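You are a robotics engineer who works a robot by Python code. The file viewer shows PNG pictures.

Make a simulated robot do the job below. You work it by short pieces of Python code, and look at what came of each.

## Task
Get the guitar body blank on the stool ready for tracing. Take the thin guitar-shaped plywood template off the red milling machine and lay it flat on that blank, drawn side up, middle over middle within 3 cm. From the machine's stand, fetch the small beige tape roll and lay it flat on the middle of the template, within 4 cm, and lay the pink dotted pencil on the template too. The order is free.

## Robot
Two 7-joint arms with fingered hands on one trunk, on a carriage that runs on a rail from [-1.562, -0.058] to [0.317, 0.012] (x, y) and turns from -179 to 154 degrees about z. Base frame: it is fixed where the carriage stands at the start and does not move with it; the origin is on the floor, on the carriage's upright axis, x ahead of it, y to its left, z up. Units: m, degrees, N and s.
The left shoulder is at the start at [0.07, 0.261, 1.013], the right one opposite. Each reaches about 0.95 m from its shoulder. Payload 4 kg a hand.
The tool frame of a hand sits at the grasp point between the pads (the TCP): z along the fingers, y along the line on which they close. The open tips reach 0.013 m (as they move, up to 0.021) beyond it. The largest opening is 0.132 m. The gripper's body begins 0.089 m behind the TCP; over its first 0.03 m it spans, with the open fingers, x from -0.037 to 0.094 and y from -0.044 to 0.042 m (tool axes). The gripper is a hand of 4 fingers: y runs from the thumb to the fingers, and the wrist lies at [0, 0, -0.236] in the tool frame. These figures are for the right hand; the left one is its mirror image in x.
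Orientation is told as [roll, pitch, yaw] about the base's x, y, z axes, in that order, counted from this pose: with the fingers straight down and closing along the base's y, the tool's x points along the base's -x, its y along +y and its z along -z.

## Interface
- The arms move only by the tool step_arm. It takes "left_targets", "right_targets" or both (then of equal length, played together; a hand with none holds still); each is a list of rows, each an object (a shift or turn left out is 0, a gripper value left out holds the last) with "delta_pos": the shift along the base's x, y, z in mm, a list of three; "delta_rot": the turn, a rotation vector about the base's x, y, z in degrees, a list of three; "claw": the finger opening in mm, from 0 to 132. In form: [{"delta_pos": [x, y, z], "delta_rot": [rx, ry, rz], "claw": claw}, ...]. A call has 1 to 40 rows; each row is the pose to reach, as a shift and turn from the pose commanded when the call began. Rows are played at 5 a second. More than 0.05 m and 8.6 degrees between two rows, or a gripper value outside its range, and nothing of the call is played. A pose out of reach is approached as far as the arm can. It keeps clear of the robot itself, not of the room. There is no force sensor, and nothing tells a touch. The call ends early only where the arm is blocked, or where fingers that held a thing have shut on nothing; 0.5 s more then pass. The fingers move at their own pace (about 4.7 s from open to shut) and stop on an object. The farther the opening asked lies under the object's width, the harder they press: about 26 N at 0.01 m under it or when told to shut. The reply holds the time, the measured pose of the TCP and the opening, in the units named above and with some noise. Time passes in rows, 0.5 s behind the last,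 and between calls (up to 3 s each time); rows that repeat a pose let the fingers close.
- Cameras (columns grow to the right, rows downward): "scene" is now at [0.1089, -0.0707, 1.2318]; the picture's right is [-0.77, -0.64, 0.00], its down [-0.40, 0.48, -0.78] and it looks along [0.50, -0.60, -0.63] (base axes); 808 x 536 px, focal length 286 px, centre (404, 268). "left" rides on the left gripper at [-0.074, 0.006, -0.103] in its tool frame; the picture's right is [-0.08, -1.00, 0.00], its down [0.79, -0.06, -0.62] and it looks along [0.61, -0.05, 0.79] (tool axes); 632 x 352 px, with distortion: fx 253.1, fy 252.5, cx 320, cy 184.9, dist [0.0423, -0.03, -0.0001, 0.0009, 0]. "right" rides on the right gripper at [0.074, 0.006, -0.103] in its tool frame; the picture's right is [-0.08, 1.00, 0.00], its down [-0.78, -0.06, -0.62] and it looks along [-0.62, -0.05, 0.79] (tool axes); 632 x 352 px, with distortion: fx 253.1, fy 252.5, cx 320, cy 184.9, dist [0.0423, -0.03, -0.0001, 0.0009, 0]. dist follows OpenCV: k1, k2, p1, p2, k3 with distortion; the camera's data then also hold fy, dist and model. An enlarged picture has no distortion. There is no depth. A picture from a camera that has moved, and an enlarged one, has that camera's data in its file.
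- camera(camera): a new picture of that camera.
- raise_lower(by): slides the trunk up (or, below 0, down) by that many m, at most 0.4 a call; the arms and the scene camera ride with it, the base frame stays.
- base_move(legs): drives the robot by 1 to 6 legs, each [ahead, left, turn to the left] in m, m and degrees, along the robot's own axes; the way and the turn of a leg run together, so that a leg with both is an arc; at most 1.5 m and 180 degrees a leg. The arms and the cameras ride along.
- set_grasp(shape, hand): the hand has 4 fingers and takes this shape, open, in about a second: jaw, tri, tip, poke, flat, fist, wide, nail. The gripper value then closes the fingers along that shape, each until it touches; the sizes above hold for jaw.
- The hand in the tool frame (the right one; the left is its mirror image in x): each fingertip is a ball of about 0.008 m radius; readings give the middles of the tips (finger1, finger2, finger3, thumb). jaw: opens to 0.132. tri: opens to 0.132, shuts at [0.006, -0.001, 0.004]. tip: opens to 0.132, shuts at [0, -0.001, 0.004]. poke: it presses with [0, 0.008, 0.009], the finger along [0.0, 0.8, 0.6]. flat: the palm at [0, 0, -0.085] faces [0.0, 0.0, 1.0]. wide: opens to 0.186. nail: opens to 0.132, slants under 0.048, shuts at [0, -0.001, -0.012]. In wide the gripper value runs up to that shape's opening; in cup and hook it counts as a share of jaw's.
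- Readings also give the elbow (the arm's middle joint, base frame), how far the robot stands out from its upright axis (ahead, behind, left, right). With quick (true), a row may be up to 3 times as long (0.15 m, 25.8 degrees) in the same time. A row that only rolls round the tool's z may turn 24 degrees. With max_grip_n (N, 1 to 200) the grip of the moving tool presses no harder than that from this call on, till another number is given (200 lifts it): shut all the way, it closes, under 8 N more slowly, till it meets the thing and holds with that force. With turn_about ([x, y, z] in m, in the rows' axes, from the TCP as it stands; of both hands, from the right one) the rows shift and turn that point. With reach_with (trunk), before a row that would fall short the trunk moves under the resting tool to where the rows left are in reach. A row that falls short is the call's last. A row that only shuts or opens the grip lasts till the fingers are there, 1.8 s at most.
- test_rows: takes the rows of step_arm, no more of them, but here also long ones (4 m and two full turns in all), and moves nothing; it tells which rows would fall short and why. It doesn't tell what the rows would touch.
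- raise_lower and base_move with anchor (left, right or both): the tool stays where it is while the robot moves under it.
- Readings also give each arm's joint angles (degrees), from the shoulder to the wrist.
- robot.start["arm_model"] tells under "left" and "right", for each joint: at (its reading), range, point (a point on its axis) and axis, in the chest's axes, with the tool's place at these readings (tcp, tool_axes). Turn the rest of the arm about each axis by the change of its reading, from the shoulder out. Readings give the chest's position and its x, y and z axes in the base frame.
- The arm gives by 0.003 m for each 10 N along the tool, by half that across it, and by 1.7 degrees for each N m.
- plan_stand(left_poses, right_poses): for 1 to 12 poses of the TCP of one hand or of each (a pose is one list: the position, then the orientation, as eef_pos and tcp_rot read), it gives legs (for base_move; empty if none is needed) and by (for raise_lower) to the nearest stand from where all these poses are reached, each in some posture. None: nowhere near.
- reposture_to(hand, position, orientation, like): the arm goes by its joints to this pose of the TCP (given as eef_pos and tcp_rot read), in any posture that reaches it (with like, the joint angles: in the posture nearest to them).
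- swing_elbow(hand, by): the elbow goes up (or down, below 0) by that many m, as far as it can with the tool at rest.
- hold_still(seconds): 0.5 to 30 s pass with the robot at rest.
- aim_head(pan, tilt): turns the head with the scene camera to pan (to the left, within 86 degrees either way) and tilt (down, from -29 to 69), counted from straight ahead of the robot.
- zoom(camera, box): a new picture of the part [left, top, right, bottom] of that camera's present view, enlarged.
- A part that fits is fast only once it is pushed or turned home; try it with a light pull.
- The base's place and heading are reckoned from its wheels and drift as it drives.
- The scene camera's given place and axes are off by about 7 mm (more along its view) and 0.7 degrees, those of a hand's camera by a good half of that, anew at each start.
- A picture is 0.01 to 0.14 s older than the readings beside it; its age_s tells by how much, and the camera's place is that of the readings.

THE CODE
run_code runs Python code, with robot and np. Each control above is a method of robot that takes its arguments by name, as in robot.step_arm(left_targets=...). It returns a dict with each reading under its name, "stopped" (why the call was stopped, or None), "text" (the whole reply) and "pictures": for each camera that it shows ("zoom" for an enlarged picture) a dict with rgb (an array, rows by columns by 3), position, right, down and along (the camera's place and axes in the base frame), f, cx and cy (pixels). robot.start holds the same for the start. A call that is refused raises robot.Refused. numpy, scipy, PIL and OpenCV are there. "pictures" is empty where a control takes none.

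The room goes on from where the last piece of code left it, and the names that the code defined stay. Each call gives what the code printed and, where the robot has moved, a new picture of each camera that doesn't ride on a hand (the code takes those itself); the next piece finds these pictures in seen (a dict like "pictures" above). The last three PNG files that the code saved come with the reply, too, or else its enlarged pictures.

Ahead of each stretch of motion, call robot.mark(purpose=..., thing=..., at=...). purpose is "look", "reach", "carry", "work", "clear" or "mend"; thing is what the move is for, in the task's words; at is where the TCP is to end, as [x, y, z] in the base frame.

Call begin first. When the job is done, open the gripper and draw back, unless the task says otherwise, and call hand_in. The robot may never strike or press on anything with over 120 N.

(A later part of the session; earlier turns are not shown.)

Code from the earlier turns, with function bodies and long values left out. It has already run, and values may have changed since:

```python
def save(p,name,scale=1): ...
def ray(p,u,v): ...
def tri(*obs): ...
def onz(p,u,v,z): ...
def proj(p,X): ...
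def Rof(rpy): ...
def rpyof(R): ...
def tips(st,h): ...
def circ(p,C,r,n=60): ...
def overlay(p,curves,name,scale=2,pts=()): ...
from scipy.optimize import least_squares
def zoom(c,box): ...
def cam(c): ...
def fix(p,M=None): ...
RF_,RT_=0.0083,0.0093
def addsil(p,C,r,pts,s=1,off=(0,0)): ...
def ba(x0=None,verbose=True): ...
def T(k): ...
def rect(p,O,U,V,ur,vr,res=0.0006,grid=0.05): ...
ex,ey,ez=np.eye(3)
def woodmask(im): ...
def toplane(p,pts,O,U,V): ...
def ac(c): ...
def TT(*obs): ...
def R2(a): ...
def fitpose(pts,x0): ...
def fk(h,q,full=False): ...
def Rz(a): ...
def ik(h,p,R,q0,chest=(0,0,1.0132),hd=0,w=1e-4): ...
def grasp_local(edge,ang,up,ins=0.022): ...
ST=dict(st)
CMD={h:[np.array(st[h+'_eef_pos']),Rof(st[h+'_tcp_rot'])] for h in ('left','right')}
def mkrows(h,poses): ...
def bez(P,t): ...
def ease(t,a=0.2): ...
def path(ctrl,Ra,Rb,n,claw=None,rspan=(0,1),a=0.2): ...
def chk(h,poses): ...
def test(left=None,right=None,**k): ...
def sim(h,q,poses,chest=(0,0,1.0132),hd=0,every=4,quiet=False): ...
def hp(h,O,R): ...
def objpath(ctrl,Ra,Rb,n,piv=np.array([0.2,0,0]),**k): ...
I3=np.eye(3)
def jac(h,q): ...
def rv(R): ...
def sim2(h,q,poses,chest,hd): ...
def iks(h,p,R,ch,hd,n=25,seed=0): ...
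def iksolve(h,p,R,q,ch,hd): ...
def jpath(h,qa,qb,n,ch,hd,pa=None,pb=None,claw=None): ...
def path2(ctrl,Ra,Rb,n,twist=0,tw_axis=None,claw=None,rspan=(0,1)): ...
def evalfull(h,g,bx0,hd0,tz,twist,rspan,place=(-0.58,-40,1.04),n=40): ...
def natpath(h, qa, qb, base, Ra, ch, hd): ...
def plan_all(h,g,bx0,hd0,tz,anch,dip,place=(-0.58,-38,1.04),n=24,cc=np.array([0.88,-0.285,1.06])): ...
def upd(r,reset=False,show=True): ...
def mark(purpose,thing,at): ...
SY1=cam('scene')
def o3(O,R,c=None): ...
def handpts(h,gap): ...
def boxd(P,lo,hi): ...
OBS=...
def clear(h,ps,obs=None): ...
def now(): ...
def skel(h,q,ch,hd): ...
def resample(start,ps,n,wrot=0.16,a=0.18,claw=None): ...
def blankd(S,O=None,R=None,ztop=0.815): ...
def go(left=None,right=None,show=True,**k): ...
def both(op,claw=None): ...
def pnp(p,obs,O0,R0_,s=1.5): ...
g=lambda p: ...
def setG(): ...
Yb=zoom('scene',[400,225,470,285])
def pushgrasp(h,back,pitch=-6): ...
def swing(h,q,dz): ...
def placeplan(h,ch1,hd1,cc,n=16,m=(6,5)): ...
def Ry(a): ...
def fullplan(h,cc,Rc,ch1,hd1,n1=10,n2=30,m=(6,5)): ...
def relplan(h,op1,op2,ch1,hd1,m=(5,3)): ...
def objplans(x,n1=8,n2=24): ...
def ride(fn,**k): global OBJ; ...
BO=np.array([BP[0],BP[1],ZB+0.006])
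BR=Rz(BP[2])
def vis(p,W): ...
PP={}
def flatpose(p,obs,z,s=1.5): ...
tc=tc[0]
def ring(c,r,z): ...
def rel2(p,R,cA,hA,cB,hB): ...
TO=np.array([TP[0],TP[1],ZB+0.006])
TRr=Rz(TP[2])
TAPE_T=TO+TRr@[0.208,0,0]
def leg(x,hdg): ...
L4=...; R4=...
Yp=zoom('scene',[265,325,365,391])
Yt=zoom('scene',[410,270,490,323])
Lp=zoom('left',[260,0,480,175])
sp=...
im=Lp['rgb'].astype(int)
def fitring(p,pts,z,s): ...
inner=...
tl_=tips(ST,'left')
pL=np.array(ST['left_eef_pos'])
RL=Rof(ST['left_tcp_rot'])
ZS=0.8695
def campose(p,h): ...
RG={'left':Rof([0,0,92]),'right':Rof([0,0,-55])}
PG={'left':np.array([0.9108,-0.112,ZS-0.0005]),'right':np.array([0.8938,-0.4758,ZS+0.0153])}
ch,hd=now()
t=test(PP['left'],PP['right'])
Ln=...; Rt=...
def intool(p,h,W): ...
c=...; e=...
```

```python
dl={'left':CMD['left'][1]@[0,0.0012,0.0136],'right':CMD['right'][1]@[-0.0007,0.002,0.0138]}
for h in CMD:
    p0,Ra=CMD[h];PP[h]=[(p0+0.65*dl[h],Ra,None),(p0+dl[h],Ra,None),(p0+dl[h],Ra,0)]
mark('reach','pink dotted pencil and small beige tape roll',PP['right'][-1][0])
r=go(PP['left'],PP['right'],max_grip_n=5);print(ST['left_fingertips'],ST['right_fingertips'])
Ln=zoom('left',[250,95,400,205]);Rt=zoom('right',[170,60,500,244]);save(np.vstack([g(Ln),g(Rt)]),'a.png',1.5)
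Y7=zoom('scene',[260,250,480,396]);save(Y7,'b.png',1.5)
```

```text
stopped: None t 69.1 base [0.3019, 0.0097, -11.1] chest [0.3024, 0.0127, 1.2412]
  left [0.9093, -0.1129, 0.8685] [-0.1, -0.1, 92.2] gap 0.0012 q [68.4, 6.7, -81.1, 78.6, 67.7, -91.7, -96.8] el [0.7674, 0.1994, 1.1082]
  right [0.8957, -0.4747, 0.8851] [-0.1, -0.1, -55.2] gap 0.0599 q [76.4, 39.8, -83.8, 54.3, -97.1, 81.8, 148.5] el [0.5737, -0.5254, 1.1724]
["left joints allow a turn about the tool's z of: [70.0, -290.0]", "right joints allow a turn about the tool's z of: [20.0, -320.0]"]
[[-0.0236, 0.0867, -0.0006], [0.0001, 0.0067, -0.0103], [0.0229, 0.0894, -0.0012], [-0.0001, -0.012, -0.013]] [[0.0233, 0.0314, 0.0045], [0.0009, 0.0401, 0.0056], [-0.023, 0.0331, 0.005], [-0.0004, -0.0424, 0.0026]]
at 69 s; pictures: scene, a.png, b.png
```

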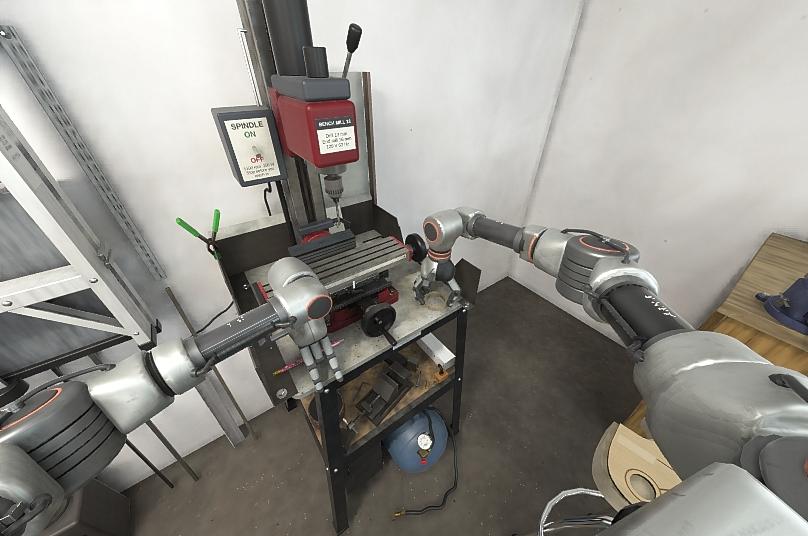

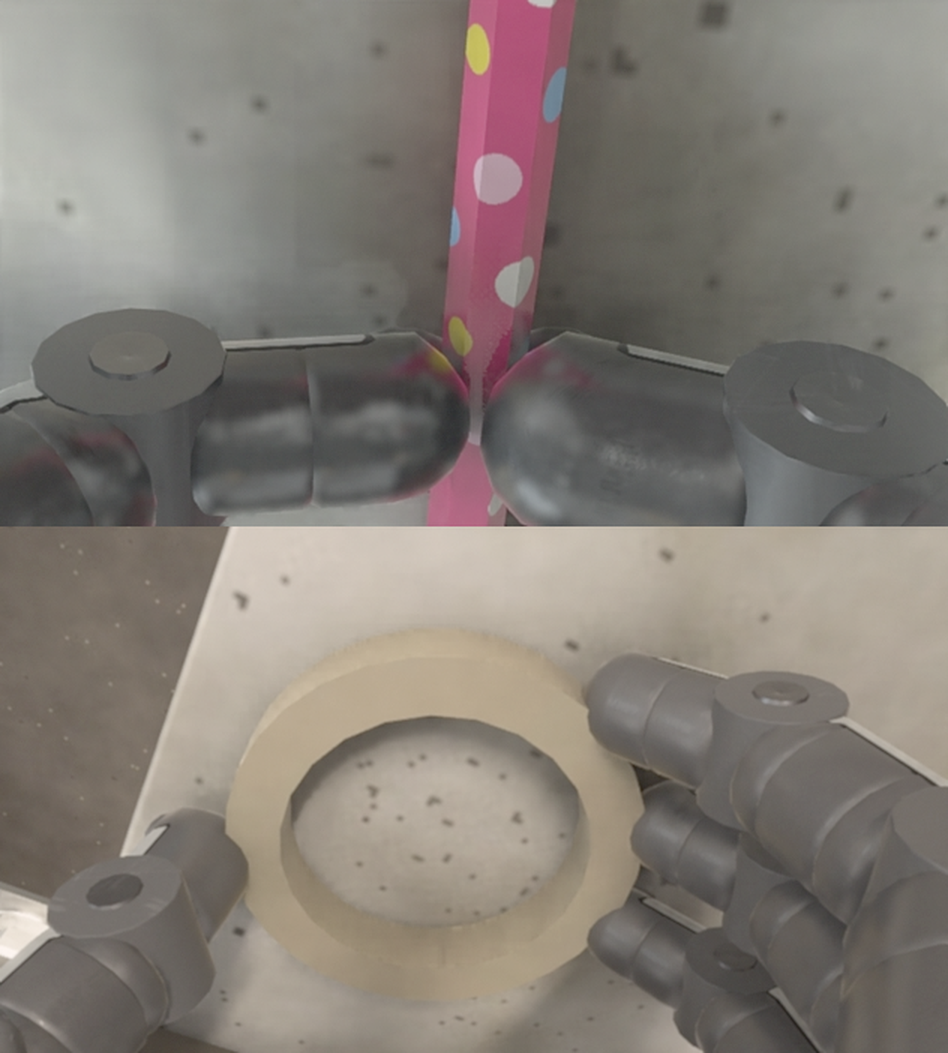

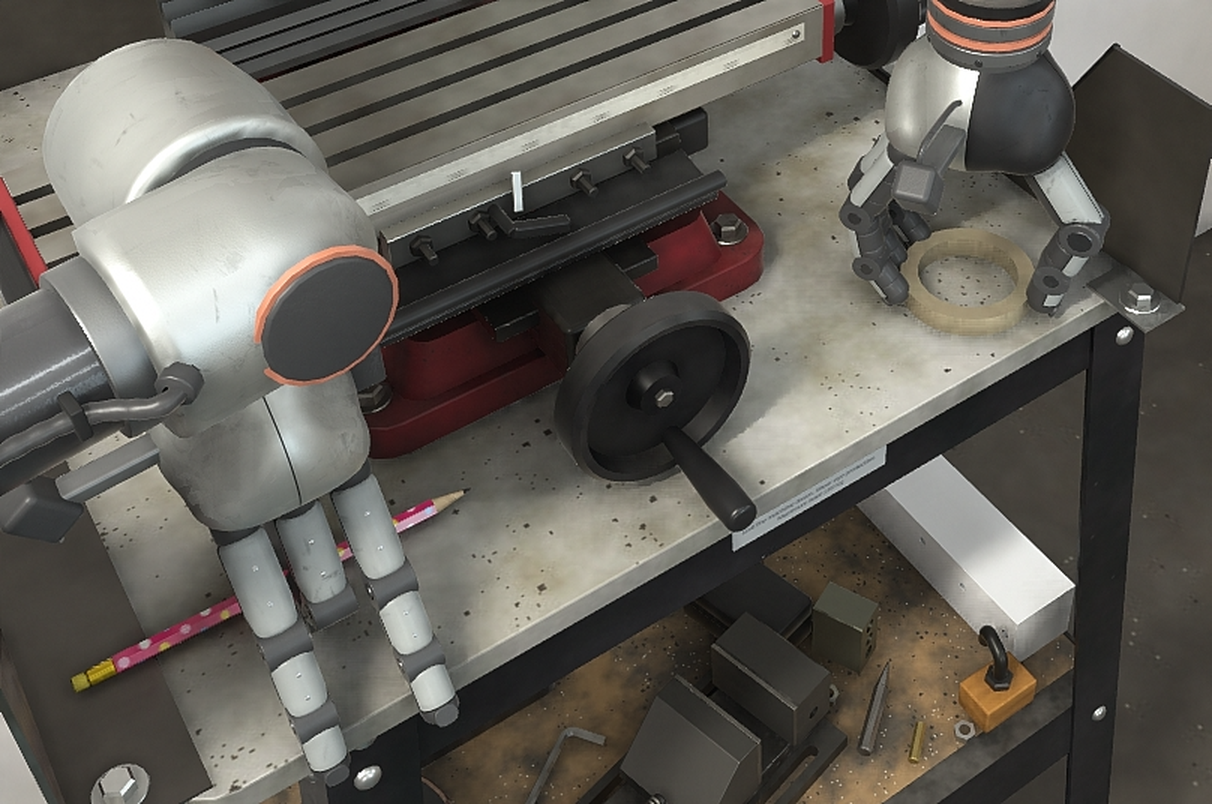

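```python
for h in CMD:
    p0,Ra=CMD[h];PP[h]=[(p0+z*ez,Ra,None) for z in (0.006,0.014,0.022,0.030,0.038)]
mark('carry','pink dotted pencil and small beige tape roll',TAPE_T+0.015*ez)
r=go(PP['left'],PP['right']);print(ST['left_fingertips'],ST['right_fingertips'])
Ln=cam('left');Rt=zoom('right',[170,60,500,244]);save(np.vstack([g(Ln),g(Rt)]),'a.png',1.5)
Y7=zoom('scene',[260,250,480,396]);save(Y7,'b.png',1.5)
Yh=zoom('scene',[255,70,405,170]);save(Yh,'c.png',1)
```

```text
stopped: stopped in row 5 (right hand): the held thing left the tool; the commanded pose is now the measured one t 70.3 base [0.3019, 0.0097, -11.1] chest [0.3024, 0.0127, 1.2412]
  left [0.9083, -0.1124, 0.902] [-0.2, 0.0, 92.2] gap 0.0012 q [70.5, 7.4, -79.2, 81.4, 69.5, -94.8, -95.3] el [0.7706, 0.2043, 1.1202]
  right [0.8966, -0.4772, 0.9174] [0.0, -0.1, -55.2] gap 0.0492 q [78.9, 40.9, -83.3, 56.0, -96.7, 84.8, 149.1] el [0.5685, -0.533, 1.187]
["left joints allow a turn about the tool's z of: [80.0, -280.0]", "right joints allow a turn about the tool's z of: [20.0, -320.0]", 'stopped in row 5 (right hand): the held thing left the tool; the commanded pose is now the measured one']
!! off target left [-0.0013 -0.0004 -0.0044]
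!! off target right [ 0.0008 -0.002  -0.0046]
[[-0.0231, 0.0811, 0.0024], [0.0001, 0.0067, -0.0103], [0.0237, 0.0867, 0.0001], [-0.0001, -0.012, -0.013]] [[0.0235, 0.0276, 0.0045], [-0.0001, 0.0354, 0.0048], [-0.0226, 0.0278, 0.0048], [-0.0003, -0.037, 0.0031]]
at 72 s; pictures: scene, a.png, b.png, c.png
```

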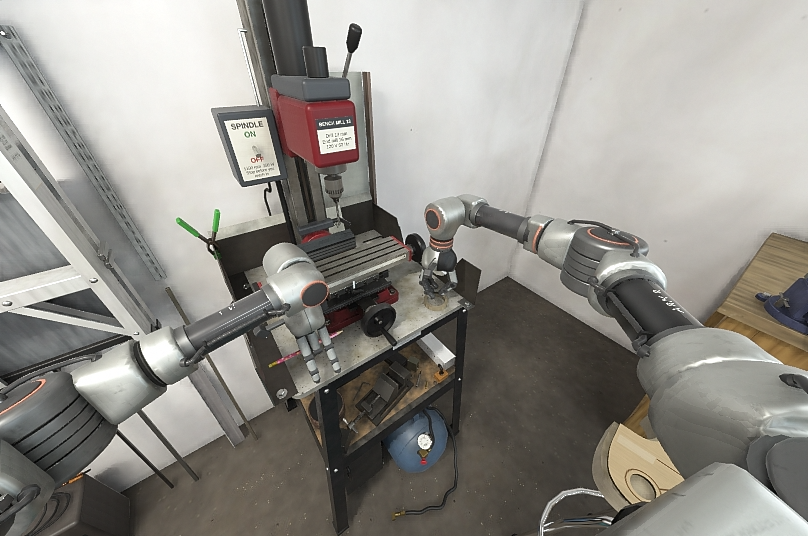

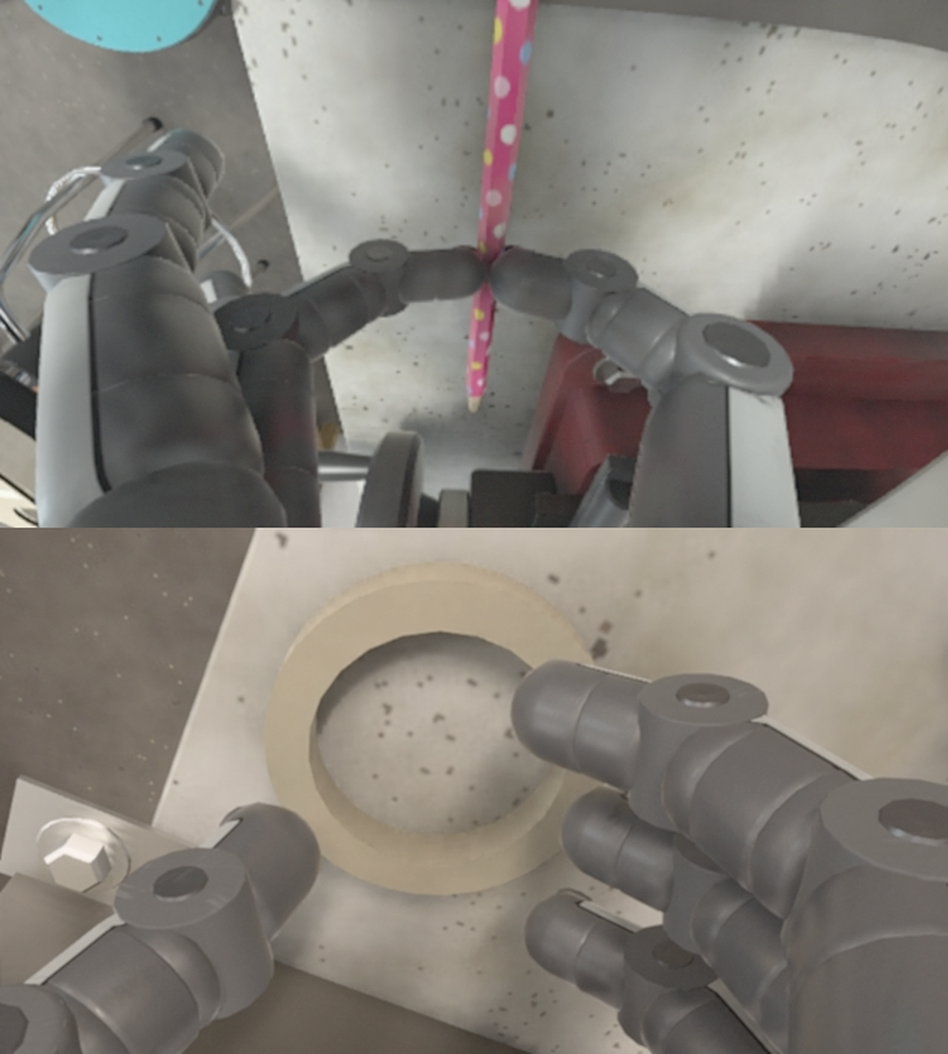

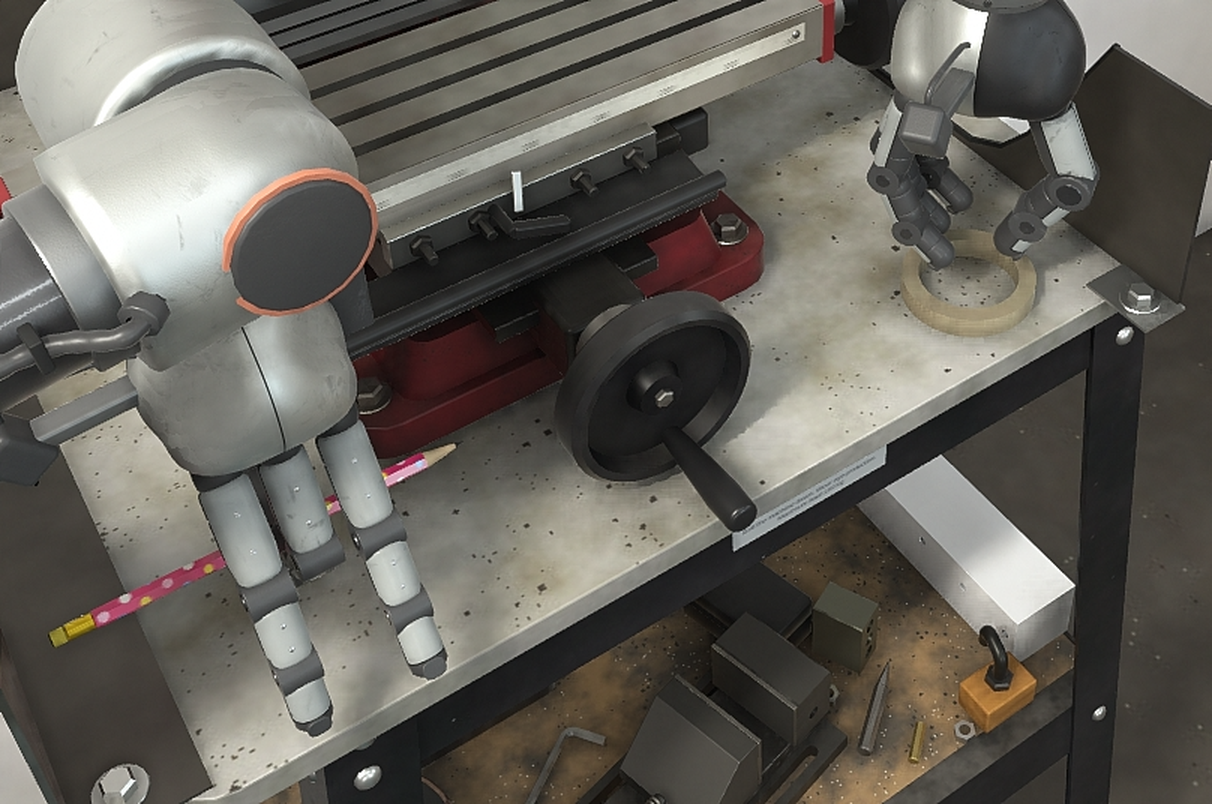

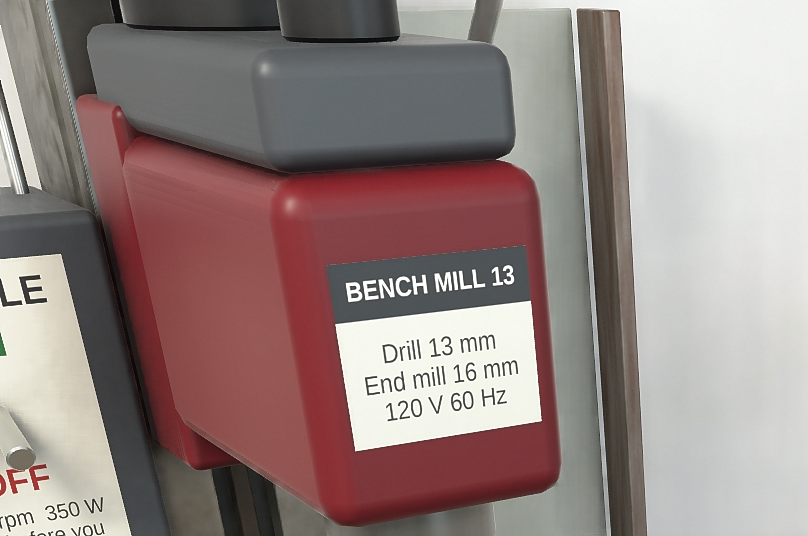

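```python
for h in CMD: CMD[h]=[np.array(ST[h+'_eef_pos']),Rof(ST[h+'_tcp_rot'])]
c,e=fitring(Rt,[(u,v-526.5) for u,v in [(440,716),(370,729),(325,755),(294,795),(280,845),(290,900),(350,948),(440,965),(530,940),(580,885),(592,838),(578,790),(545,750),(490,723)]],campose(Rt,'right')[2]-0.002,1.5);print('at grip',c,e,intool(Rt,'right',np.r_[c[:2],0.9]))
inner=[(440,632),(385,642),(345,668),(322,695),(309,740),(318,795),(365,843),(440,862),(505,845),(490,641),(525,662)]
for z in (0.880,0.882,0.884):
    c,e=fitring(Rt,[(u,v-526.5) for u,v in inner],z,1.5);print(z,c,e)
print(campose(Rt,'right'))
R5=cam('right');save(g(R5),'a.png',2)
print('base corner',onz(fix(R4),738/1.5,(665-528)/1.5,0.885),onz(fix(Y7),764/1.5,275/1.5,0.87),'bolt',*TT((R4,806/1.5,(680-528)/1.5),(Y7,730/1.5,226/1.5)))
o,d=ray(fix(Y7),722/1.5,178/1.5);print('bar end',[o+d*(x-o[0])/d[0] for x in (0.96,0.98,1.0)])
o,d=ray(fix(Yh),340,525);print('head',[o+d*(x-o[0])/d[0] for x in (0.96,0.98,1.0)],*TT((Yh,355,452),(SY1,511/1.5,23/1.5)))
```

```text
at grip [ 0.8939 -0.4772  0.0264] 0.001237149845344395 [ 0.0001 -0.0009  0.017 ]
0.88 [ 0.8944 -0.477   0.0269] 0.00033970589457832726
0.882 [ 0.8938 -0.4761  0.0265] 0.000334716708936509
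0.884 [ 0.8933 -0.4751  0.0261] 0.0003297275232699258
[ 0.8947 -0.4767  0.917 ]
base corner [ 0.9548 -0.3924  0.885 ] [ 0.9639 -0.3916  0.87  ] bolt [ 0.9802 -0.381   0.8973] [0.001 0.001]
bar end [array([ 0.96  , -0.3643,  0.953 ]), array([ 0.98  , -0.3762,  0.934 ]), array([ 1.    , -0.3881,  0.915 ])]
head [array([ 0.96  , -0.215 ,  1.2907]), array([ 0.98  , -0.2212,  1.2845]), array([ 1.    , -0.2275,  1.2783])] [ 0.9954 -0.2359  1.304 ] [0. 0.]
at 72 s; pictures: a.png
```

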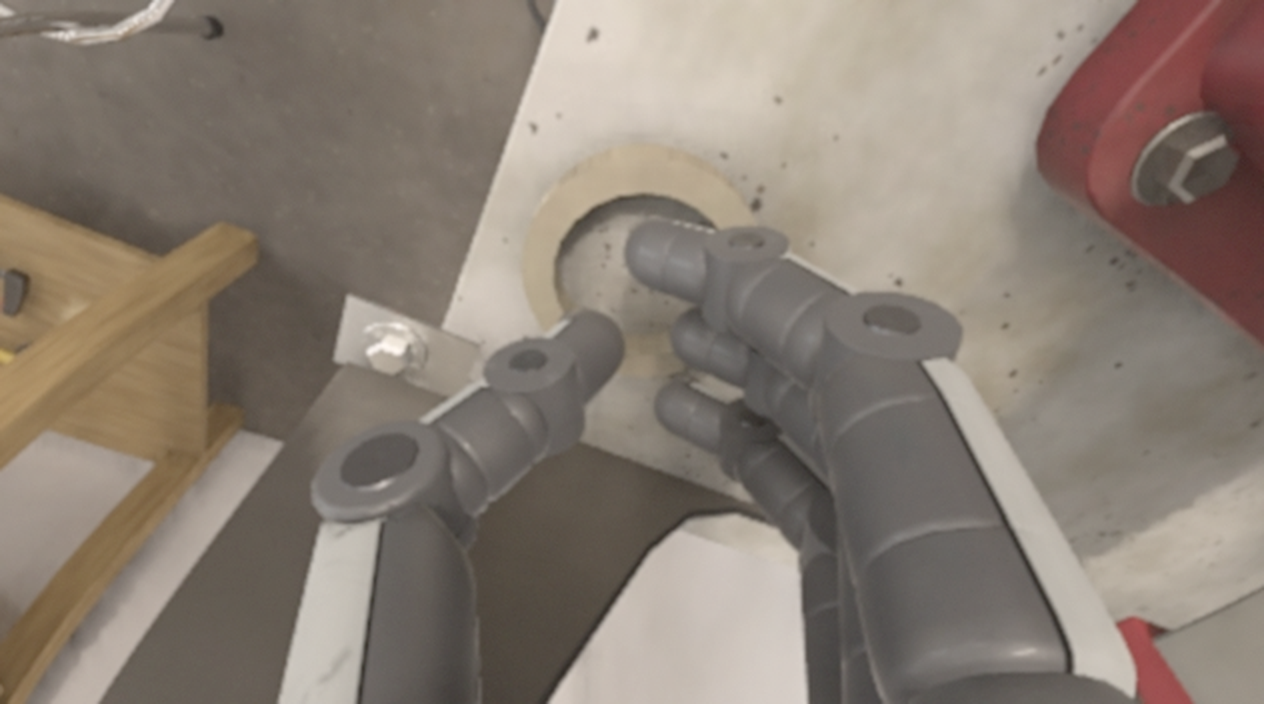

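```python
p_,R_b=np.array([0.7977,-0.3041,1.0364]),Rof([104.9,0.8,-80.0])
for u,v in ((1088,667),(975,548),(1078,688)):
    o,d=ray(fix(Yb),u/1.5,v/1.5);o=(o-p_)@R_b;d=d@R_b;bx_=[o+d*(y-o[1])/d[1] for y in (0.0,0.015)];print(bx_)
RG['right']=Rof([0,0,-62]);RC=np.array([0.8938,-0.4761,0.869])
PG['right']=RC+RG['right']@[0,-0.031+0.001,0]
print(PG['right'],[PG['right']+RG['right']@np.array(q) for q in ((0.023,0.111,-0.01),(-0.023,0.111,-0.01),(bx_[0][0],-0.015,-0.12),(-0.04,-0.046,-0.1))])
assert (PG['right']+RG['right']@np.array((bx_[0][0],-0.015,-0.12)))[1]>-0.557
mark('mend','small beige tape roll',PG['right'])
up_=np.r_[PG['right'][:2],0.916]
r=go(right=path([CMD['right'][0],up_],CMD['right'][1],RG['right'],3,claw=40),max_grip_n=200,show=False)
r=upd(robot.set_grasp(shape='nail',hand='right'),show=False)
e=PG['right']+0.02*ez
r=go(right=path([up_,e],RG['right'],RG['right'],16,claw=20));print(ST['left_fingertips'],ST['right_fingertips'])
Rt=zoom('right',[200,60,530,244]);save(np.vstack([g(cam('left')),g(Rt)]),'a.png',1.5)
Y7=zoom('scene',[370,240,500,326]);save(Y7,'b.png',1.5)
```

```text
[array([-0.0609, -0.    , -0.1335]), array([-0.0476,  0.015 , -0.141 ])]
[array([-0.0599,  0.    , -0.1025]), array([-0.0466,  0.015 , -0.111 ])]
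[array([-0.0559,  0.    , -0.1365]), array([-0.0428,  0.015 , -0.144 ])]
[ 0.8673 -0.4902  0.869 ] [array([ 0.9545, -0.4178,  0.879 ]), array([ 0.9761, -0.4584,  0.879 ]), array([ 0.8803, -0.5466,  0.989 ]), array([ 0.8455, -0.5471,  0.969 ])]
stopped: None t 80.0 base [0.3019, 0.0097, -11.1] chest [0.3025, 0.0127, 1.2412]
  left [0.9083, -0.1123, 0.902] [-0.2, -0.1, 92.2] gap 0.0012 q [70.5, 7.3, -79.2, 81.4, 69.5, -94.9, -95.4] el [0.7711, 0.2005, 1.1236]
  right [0.8661, -0.4879, 0.8882] [-0.3, 0.1, -62.2] gap 0.0199 q [75.7, 45.3, -83.3, 61.3, -97.1, 82.3, 156.9] el [0.5457, -0.5498, 1.1759]
["right joints allow a turn about the tool's z of: [10.0, -320.0]"]
[[-0.0231, 0.0811, 0.0024], [0.0001, 0.0067, -0.0103], [0.0237, 0.0867, 0.0001], [-0.0001, -0.012, -0.013]] [[0.0231, 0.1013, -0.0103], [0.0001, 0.0182, -0.0109], [-0.0235, 0.1006, -0.0096], [-0.0009, -0.0199, -0.0125]]
at 80 s; pictures: scene, a.png, b.png
```

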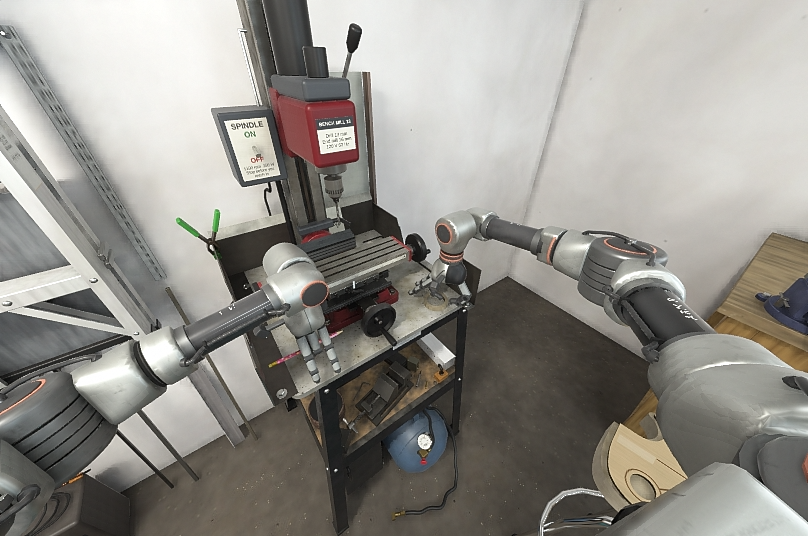

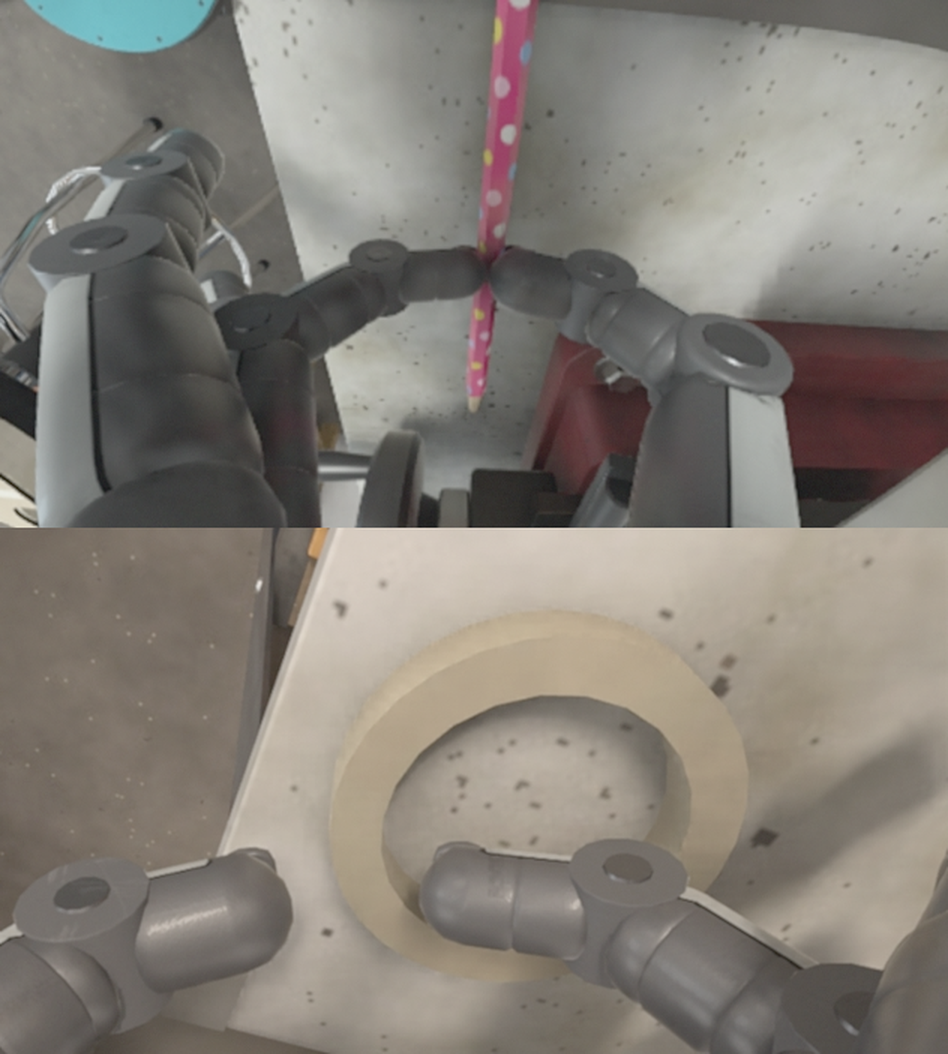

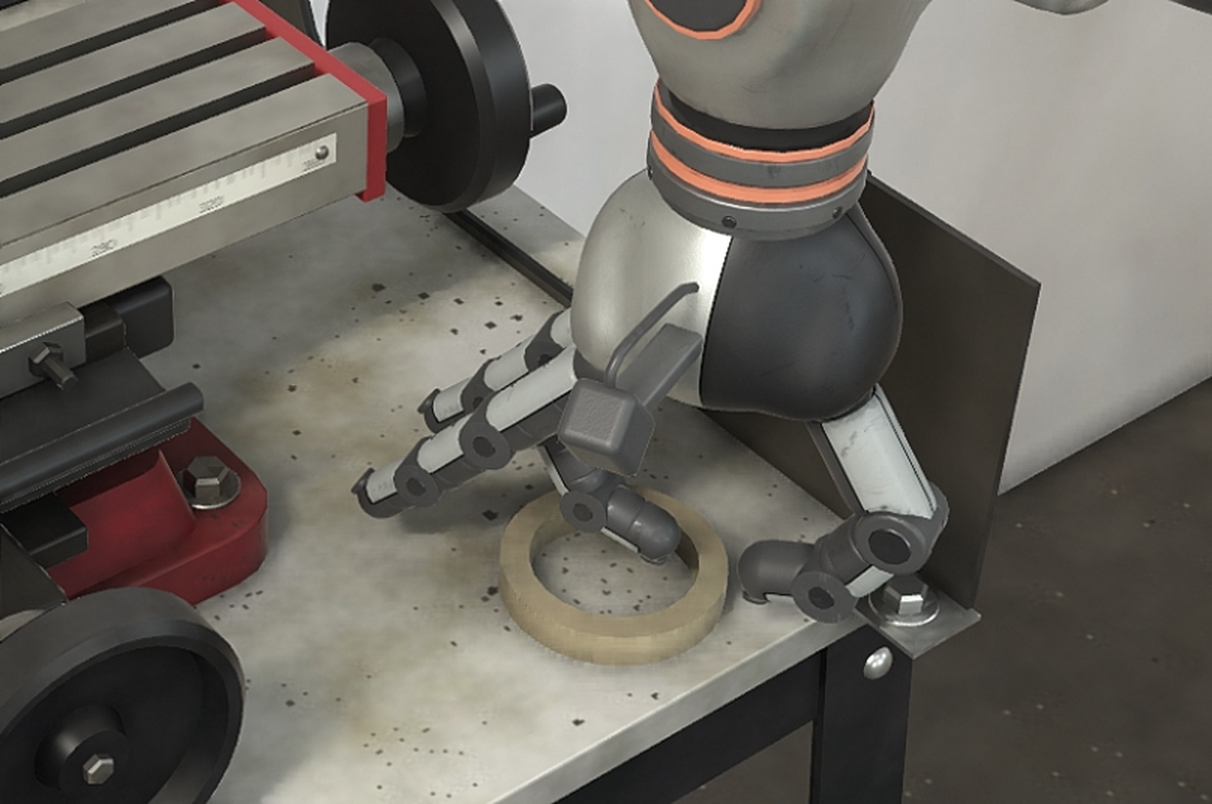

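```python
inner=[(548,695),(490,705),(445,730),(410,768),(386,808),(383,850),(400,895),(600,700),(640,716),(675,750),(692,800)]
best=min(((abs(c[2]-0.0266),z,c) for z in np.arange(0.876,0.888,0.0005) for c in [fitring(Rt,[(u,v-528) for u,v in inner],z,1.5)[0]]),key=lambda x:x[0])
loc=intool(Rt,'right',np.r_[best[2][:2],best[1]]);print(best,loc)
d=np.array([loc[0],loc[1]-0.031+0.001,np.clip(loc[2]+0.0125+0.0005,0.0185,0.021)]);print(d);assert np.abs(d[:2]).max()<0.005
p0,Ra=CMD['right'];D=Ra@d
mark('mend','small beige tape roll',p0+D)
r=go(right=[(p0+D*[1,1,0.4],Ra,None),(p0+D*[1,1,0.8],Ra,None),(p0+D,Ra,None),(p0+D,Ra,0)],max_grip_n=8);print(ST['right_fingertips'])
Rt=zoom('right',[200,60,530,244]);Y7=zoom('scene',[370,240,500,326]);save(Y7,'b.png',1.5)
p0,Ra=CMD['right'];ZG=p0[2]
if ST['right_finger_gap']>0.0008 and not r['stopped']:
    mark('carry','small beige tape roll',TAPE_T)
    r=go(right=[(p0+z*ez,Ra,None) for z in (0.006,0.014,0.022,0.030,0.038)]);print(ST['right_fingertips'])
Rt2=zoom('right',[200,60,530,244]);save(np.vstack([g(Rt),g(Rt2)]),'a.png',1.5)
Y8=zoom('scene',[370,240,500,326]);save(Y8,'c.png',1.5)
```

```text
(np.float64(4.871639695983032e-05), np.float64(0.8819999999999993), array([ 0.8953, -0.4761,  0.0266])) [-0.0012  0.0317  0.0069]
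[-0.0012  0.0017  0.0199]
stopped: None t 82.5 base [0.3019, 0.0097, -11.1] chest [0.3023, 0.0131, 1.2413]
  left [0.9082, -0.112, 0.9022] [-0.2, 0.0, 92.2] gap 0.0012 q [70.5, 7.3, -79.2, 81.4, 69.5, -94.9, -95.4] el [0.7711, 0.2005, 1.1236]
  right [0.8697, -0.4895, 0.8701] [0.3, 0.0, -62.1] gap 0.0042 q [74.1, 44.6, -83.3, 59.6, -97.3, 80.1, 156.0] el [0.5482, -0.5481, 1.165]
["right joints allow a turn about the tool's z of: [10.0, -320.0]"]
[[0.0237, 0.0942, -0.0046], [-0.0008, 0.0094, -0.0109], [-0.0226, 0.0932, -0.004], [0.0, -0.0132, -0.0131]]
stopped: None t 83.9 base [0.3019, 0.0097, -11.1] chest [0.3025, 0.0128, 1.2412]
  left [0.9083, -0.1122, 0.9021] [-0.2, -0.1, 92.2] gap 0.0012 q [70.5, 7.3, -79.2, 81.4, 69.5, -94.9, -95.4] el [0.7711, 0.2005, 1.1236]
  right [0.8688, -0.4909, 0.9087] [0.1, 0.0, -62.2] gap 0.0038 q [77.1, 45.6, -82.7, 61.6, -96.9, 84.0, 156.8] el [0.5457, -0.5528, 1.1825]
["right joints allow a turn about the tool's z of: [10.0, -320.0]"]
[[0.0227, 0.0856, 0.0011], [-0.0008, 0.0094, -0.0109], [-0.023, 0.0851, 0.0011], [0.0, -0.0132, -0.0131]]
at 84 s; pictures: scene, b.png, a.png, c.png
```

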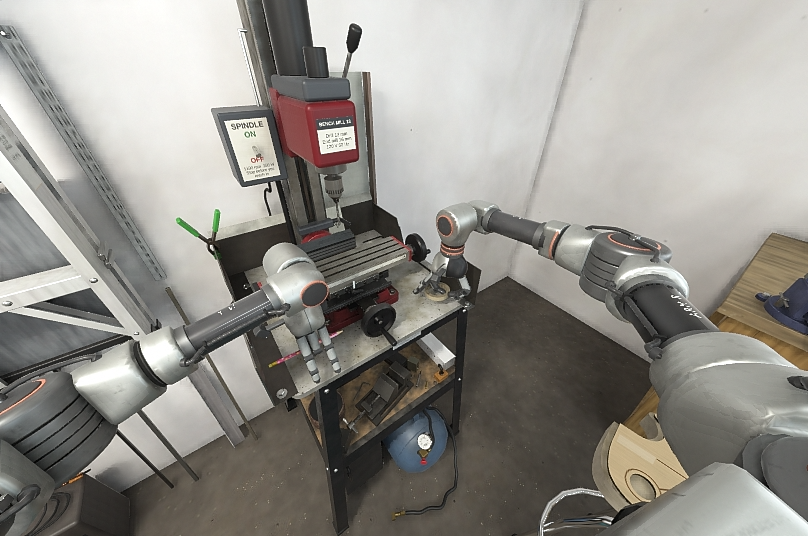

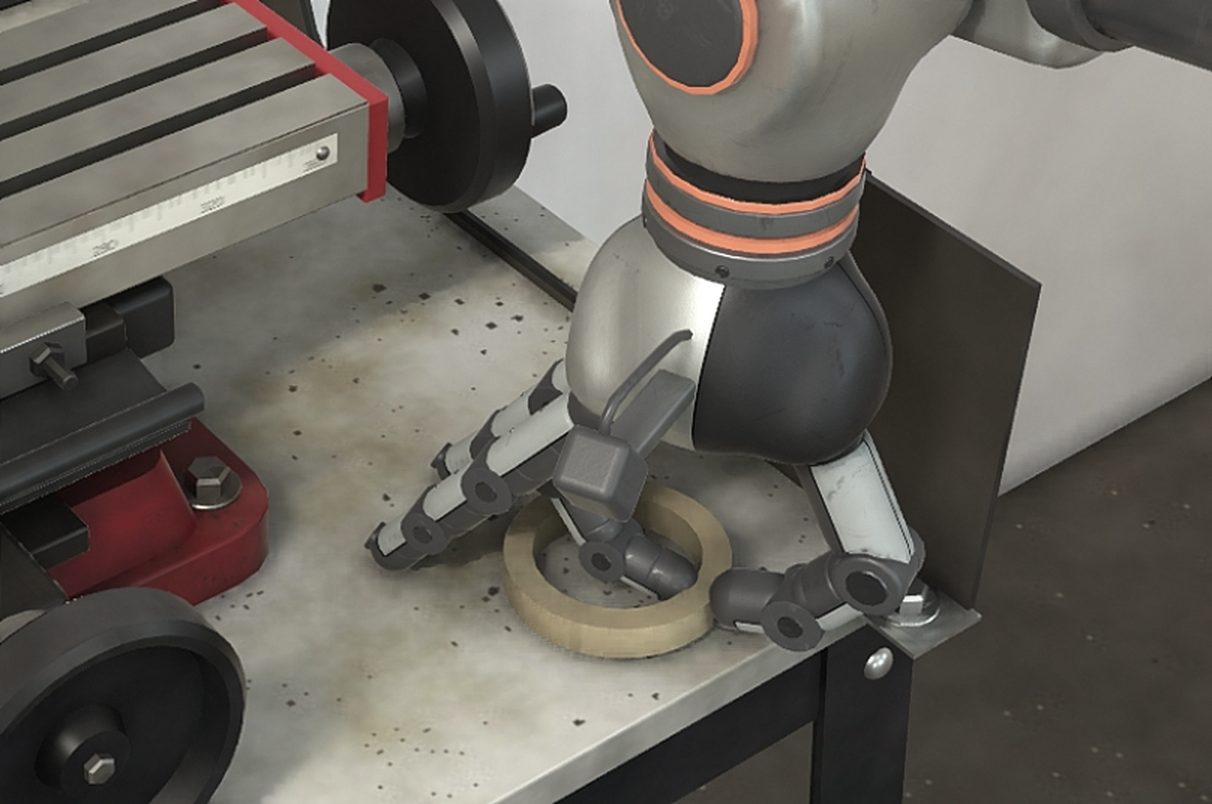

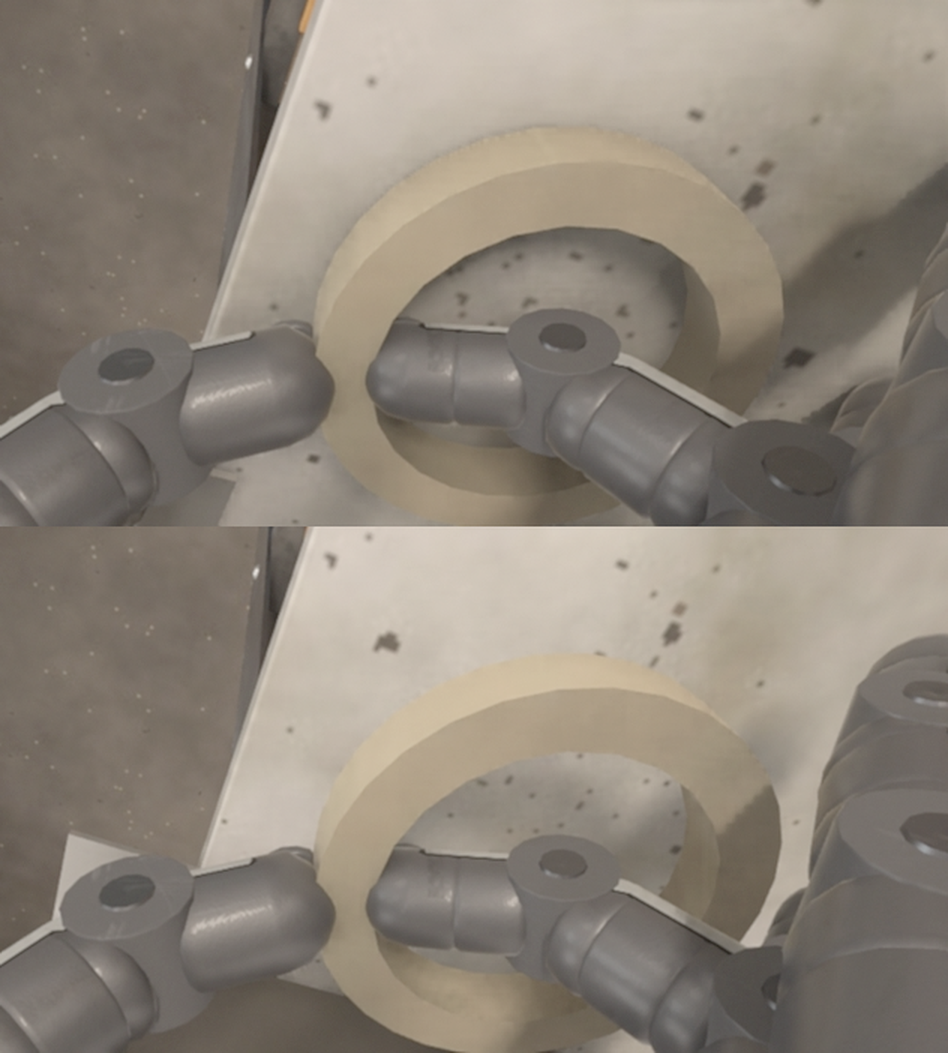

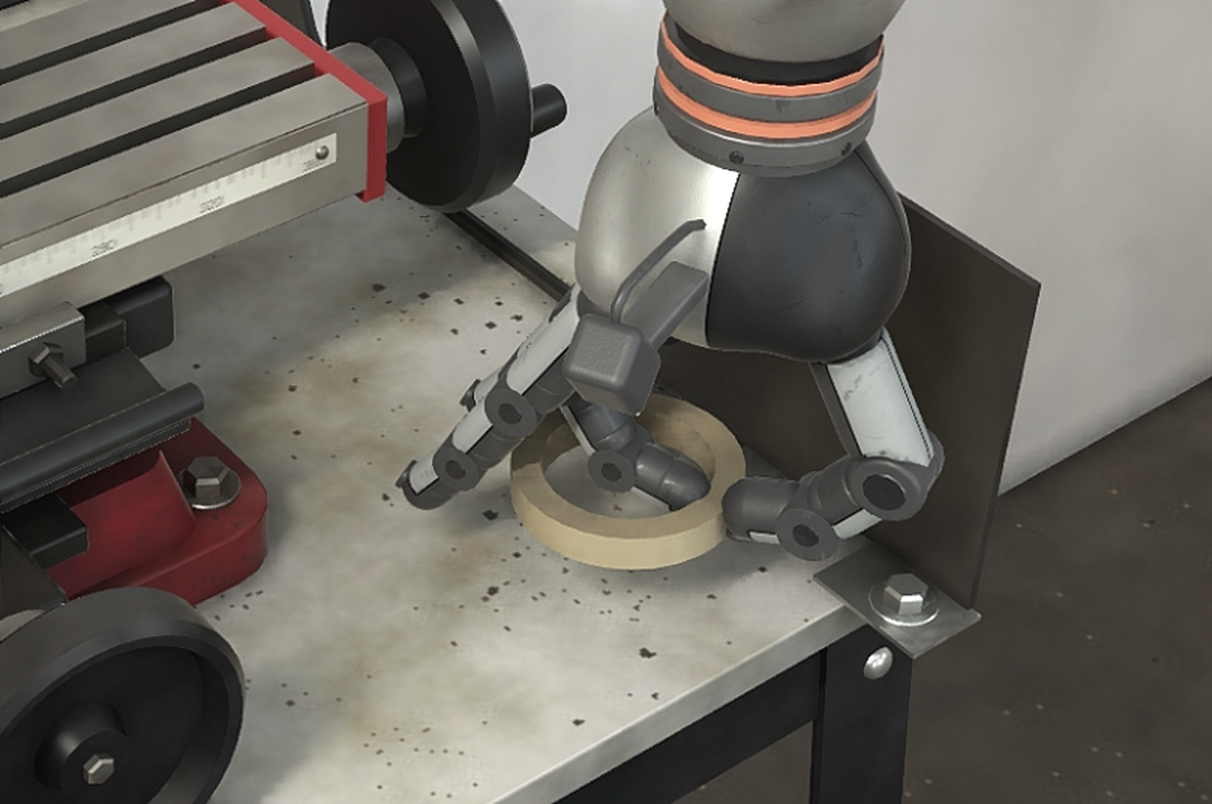

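```python
ch,hd=now();H1,H2=-72,-108.5
PEN_T=TO+TRr@[0.135,0.09,0]
Rr=Rz(H1-hd)@CMD['right'][1]@Rz(-6);tr_=TAPE_T-Rr@[0,0.03,0]
pr,Rr0=rel2(np.r_[tr_[:2],1.025],Rr,ch,H1,ch,hd)
pl,_=rel2(np.r_[PEN_T[:2],1.012],I3,ch,H2,ch,hd);print(pr,pl,rpyof(Rr0))
PP={'right':path([CMD['right'][0],CMD['right'][0]+0.11*ez,pr],CMD['right'][1],Rr0,9),'left':path([CMD['left'][0],CMD['left'][0]+0.06*ez,pl],CMD['left'][1],CMD['left'][1],9)}
OBS['head']=((0.99,-0.33,1.275),(1.3,-0.22,1.6));OBS['table']=((0.995,-0.56,0.9),(1.11,-0.05,1.02))
ok=True
for h in CMD:
    r=sim2(h,ST[h+'_joint angles'],PP[h],ch,hd);print(h,chk(h,PP[h]),r['err'],r['q'].round(0))
    pe,Re=PP[h][-1][:2];S=np.vstack([skel(h,r['q'],ch,hd),pe+np.vstack([handpts(h,5),[[.03,.095,.01],[-.03,.095,.01],[.095,0,0],[-.095,0,0]]])@Re.T]);m={}
    for s in np.linspace(0,1,60):
        W=ch+(S-ch)@Rz((H1-hd)*s).T
        for k in ('lguard','rguard','blank','head','wheel','table'): m[k]=min(m.get(k,9),round(float(boxd(W,*OBS[k])),3))
    print(m);ok&=min(m.values())>0.02
t=test(PP['left'],PP['right'])
if t['text'].startswith('every row') and ok:
    mark('carry','small beige tape roll and pink dotted pencil',tr_)
    r=go(PP['left'],PP['right'])
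    if not r['stopped'] and ST['right_finger_gap']>0.002:
        r=ride(robot.base_move,legs=[[0,0,H1-hd]])
    save(np.vstack([g(cam('left')),g(cam('right'))]),'a.png',1.5)
    Y9=zoom('scene',[280,230,600,442]);overlay(Y9,[proj(fix(Y9),o3(TO,TRr)),proj(fix(Y9),o3(BO-0.051*ez,BR))],'b.png',1.5)
```

```text
[ 0.7788 -0.4177  1.025 ] [ 0.8893 -0.1194  1.012 ] [  0.   0. -56.]
left (np.float64(0.015631546095188523), np.float64(2.4160631010215077e-15)) 0.0006065041892865048 [  78.    7.  -73.   88.   77. -105.  -89.]
{'lguard': 0.021, 'rguard': 0.133, 'blank': 0.184, 'head': 0.063, 'wheel': 0.024, 'table': 0.078}
right (np.float64(0.025946790432366165), np.float64(0.8333333333333414)) 0.000849338145718751 [ 85.  56. -80.  92. -92.  96. 171.]
{'lguard': 0.335, 'rguard': 0.039, 'blank': 0.197, 'head': 0.17, 'wheel': 0.045, 'table': 0.121}
every row is in reach
left fingertips at the last pose, as now bent (base frame): [[0.807, -0.1, 1.011], [0.883, -0.12, 1.024], [0.803, -0.146, 1.013], [0.901, -0.119, 1.026]]
right fingertips at the last pose, as now bent (base frame): [[0.836, -0.35, 1.024], [0.786, -0.412, 1.036], [0.861, -0.389, 1.024], [0.767, -0.424, 1.038]]
stopped: None t 86.2 base [0.3019, 0.0097, -11.1] chest [0.3026, 0.0128, 1.2409]
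  left [0.8887, -0.1181, 1.0122] [-0.2, -0.1, 92.2] gap 0.0012 q [81.7, 8.3, -78.0, 88.2, 81.2, -100.5, -88.5] el [0.7891, 0.206, 1.1938]
  right [0.7803, -0.416, 1.0257] [0.2, 0.0, -56.0] gap 0.0038 q [84.9, 55.5, -79.3, 92.5, -92.6, 96.4, 171.5] el [0.4966, -0.5871, 1.2258]
["left joints allow a turn about the tool's z of: [80.0, -260.0]", "right joints allow a turn about the tool's z of: [0.0, -340.0]"]
stopped: None t 89.3 base [0.2999, 0.0129, -70.3] chest [0.3024, 0.0105, 1.2407]
  left [0.4905, -0.5605, 1.0123] [0.0, 0.0, 33.0] gap 0.0011 q [81.7, 8.3, -78.0, 88.1, 81.2, -100.5, -88.6] el [0.7183, -0.3072, 1.1964]
  right [0.1789, -0.6173, 1.0245] [-0.1, -0.2, -115.2] gap 0.0039 q [84.9, 55.2, -79.4, 92.3, -92.8, 96.6, 171.5] el [-0.1137, -0.4626, 1.2299]
   diff left [0.0013 0.0006 0.0005] [ 0.17  0.11 -0.  ]
   diff right [ 0.0025  0.0017 -0.0003] [-0.14  0.18 -0.  ]
at 89 s; pictures: scene, a.png, b.png
```

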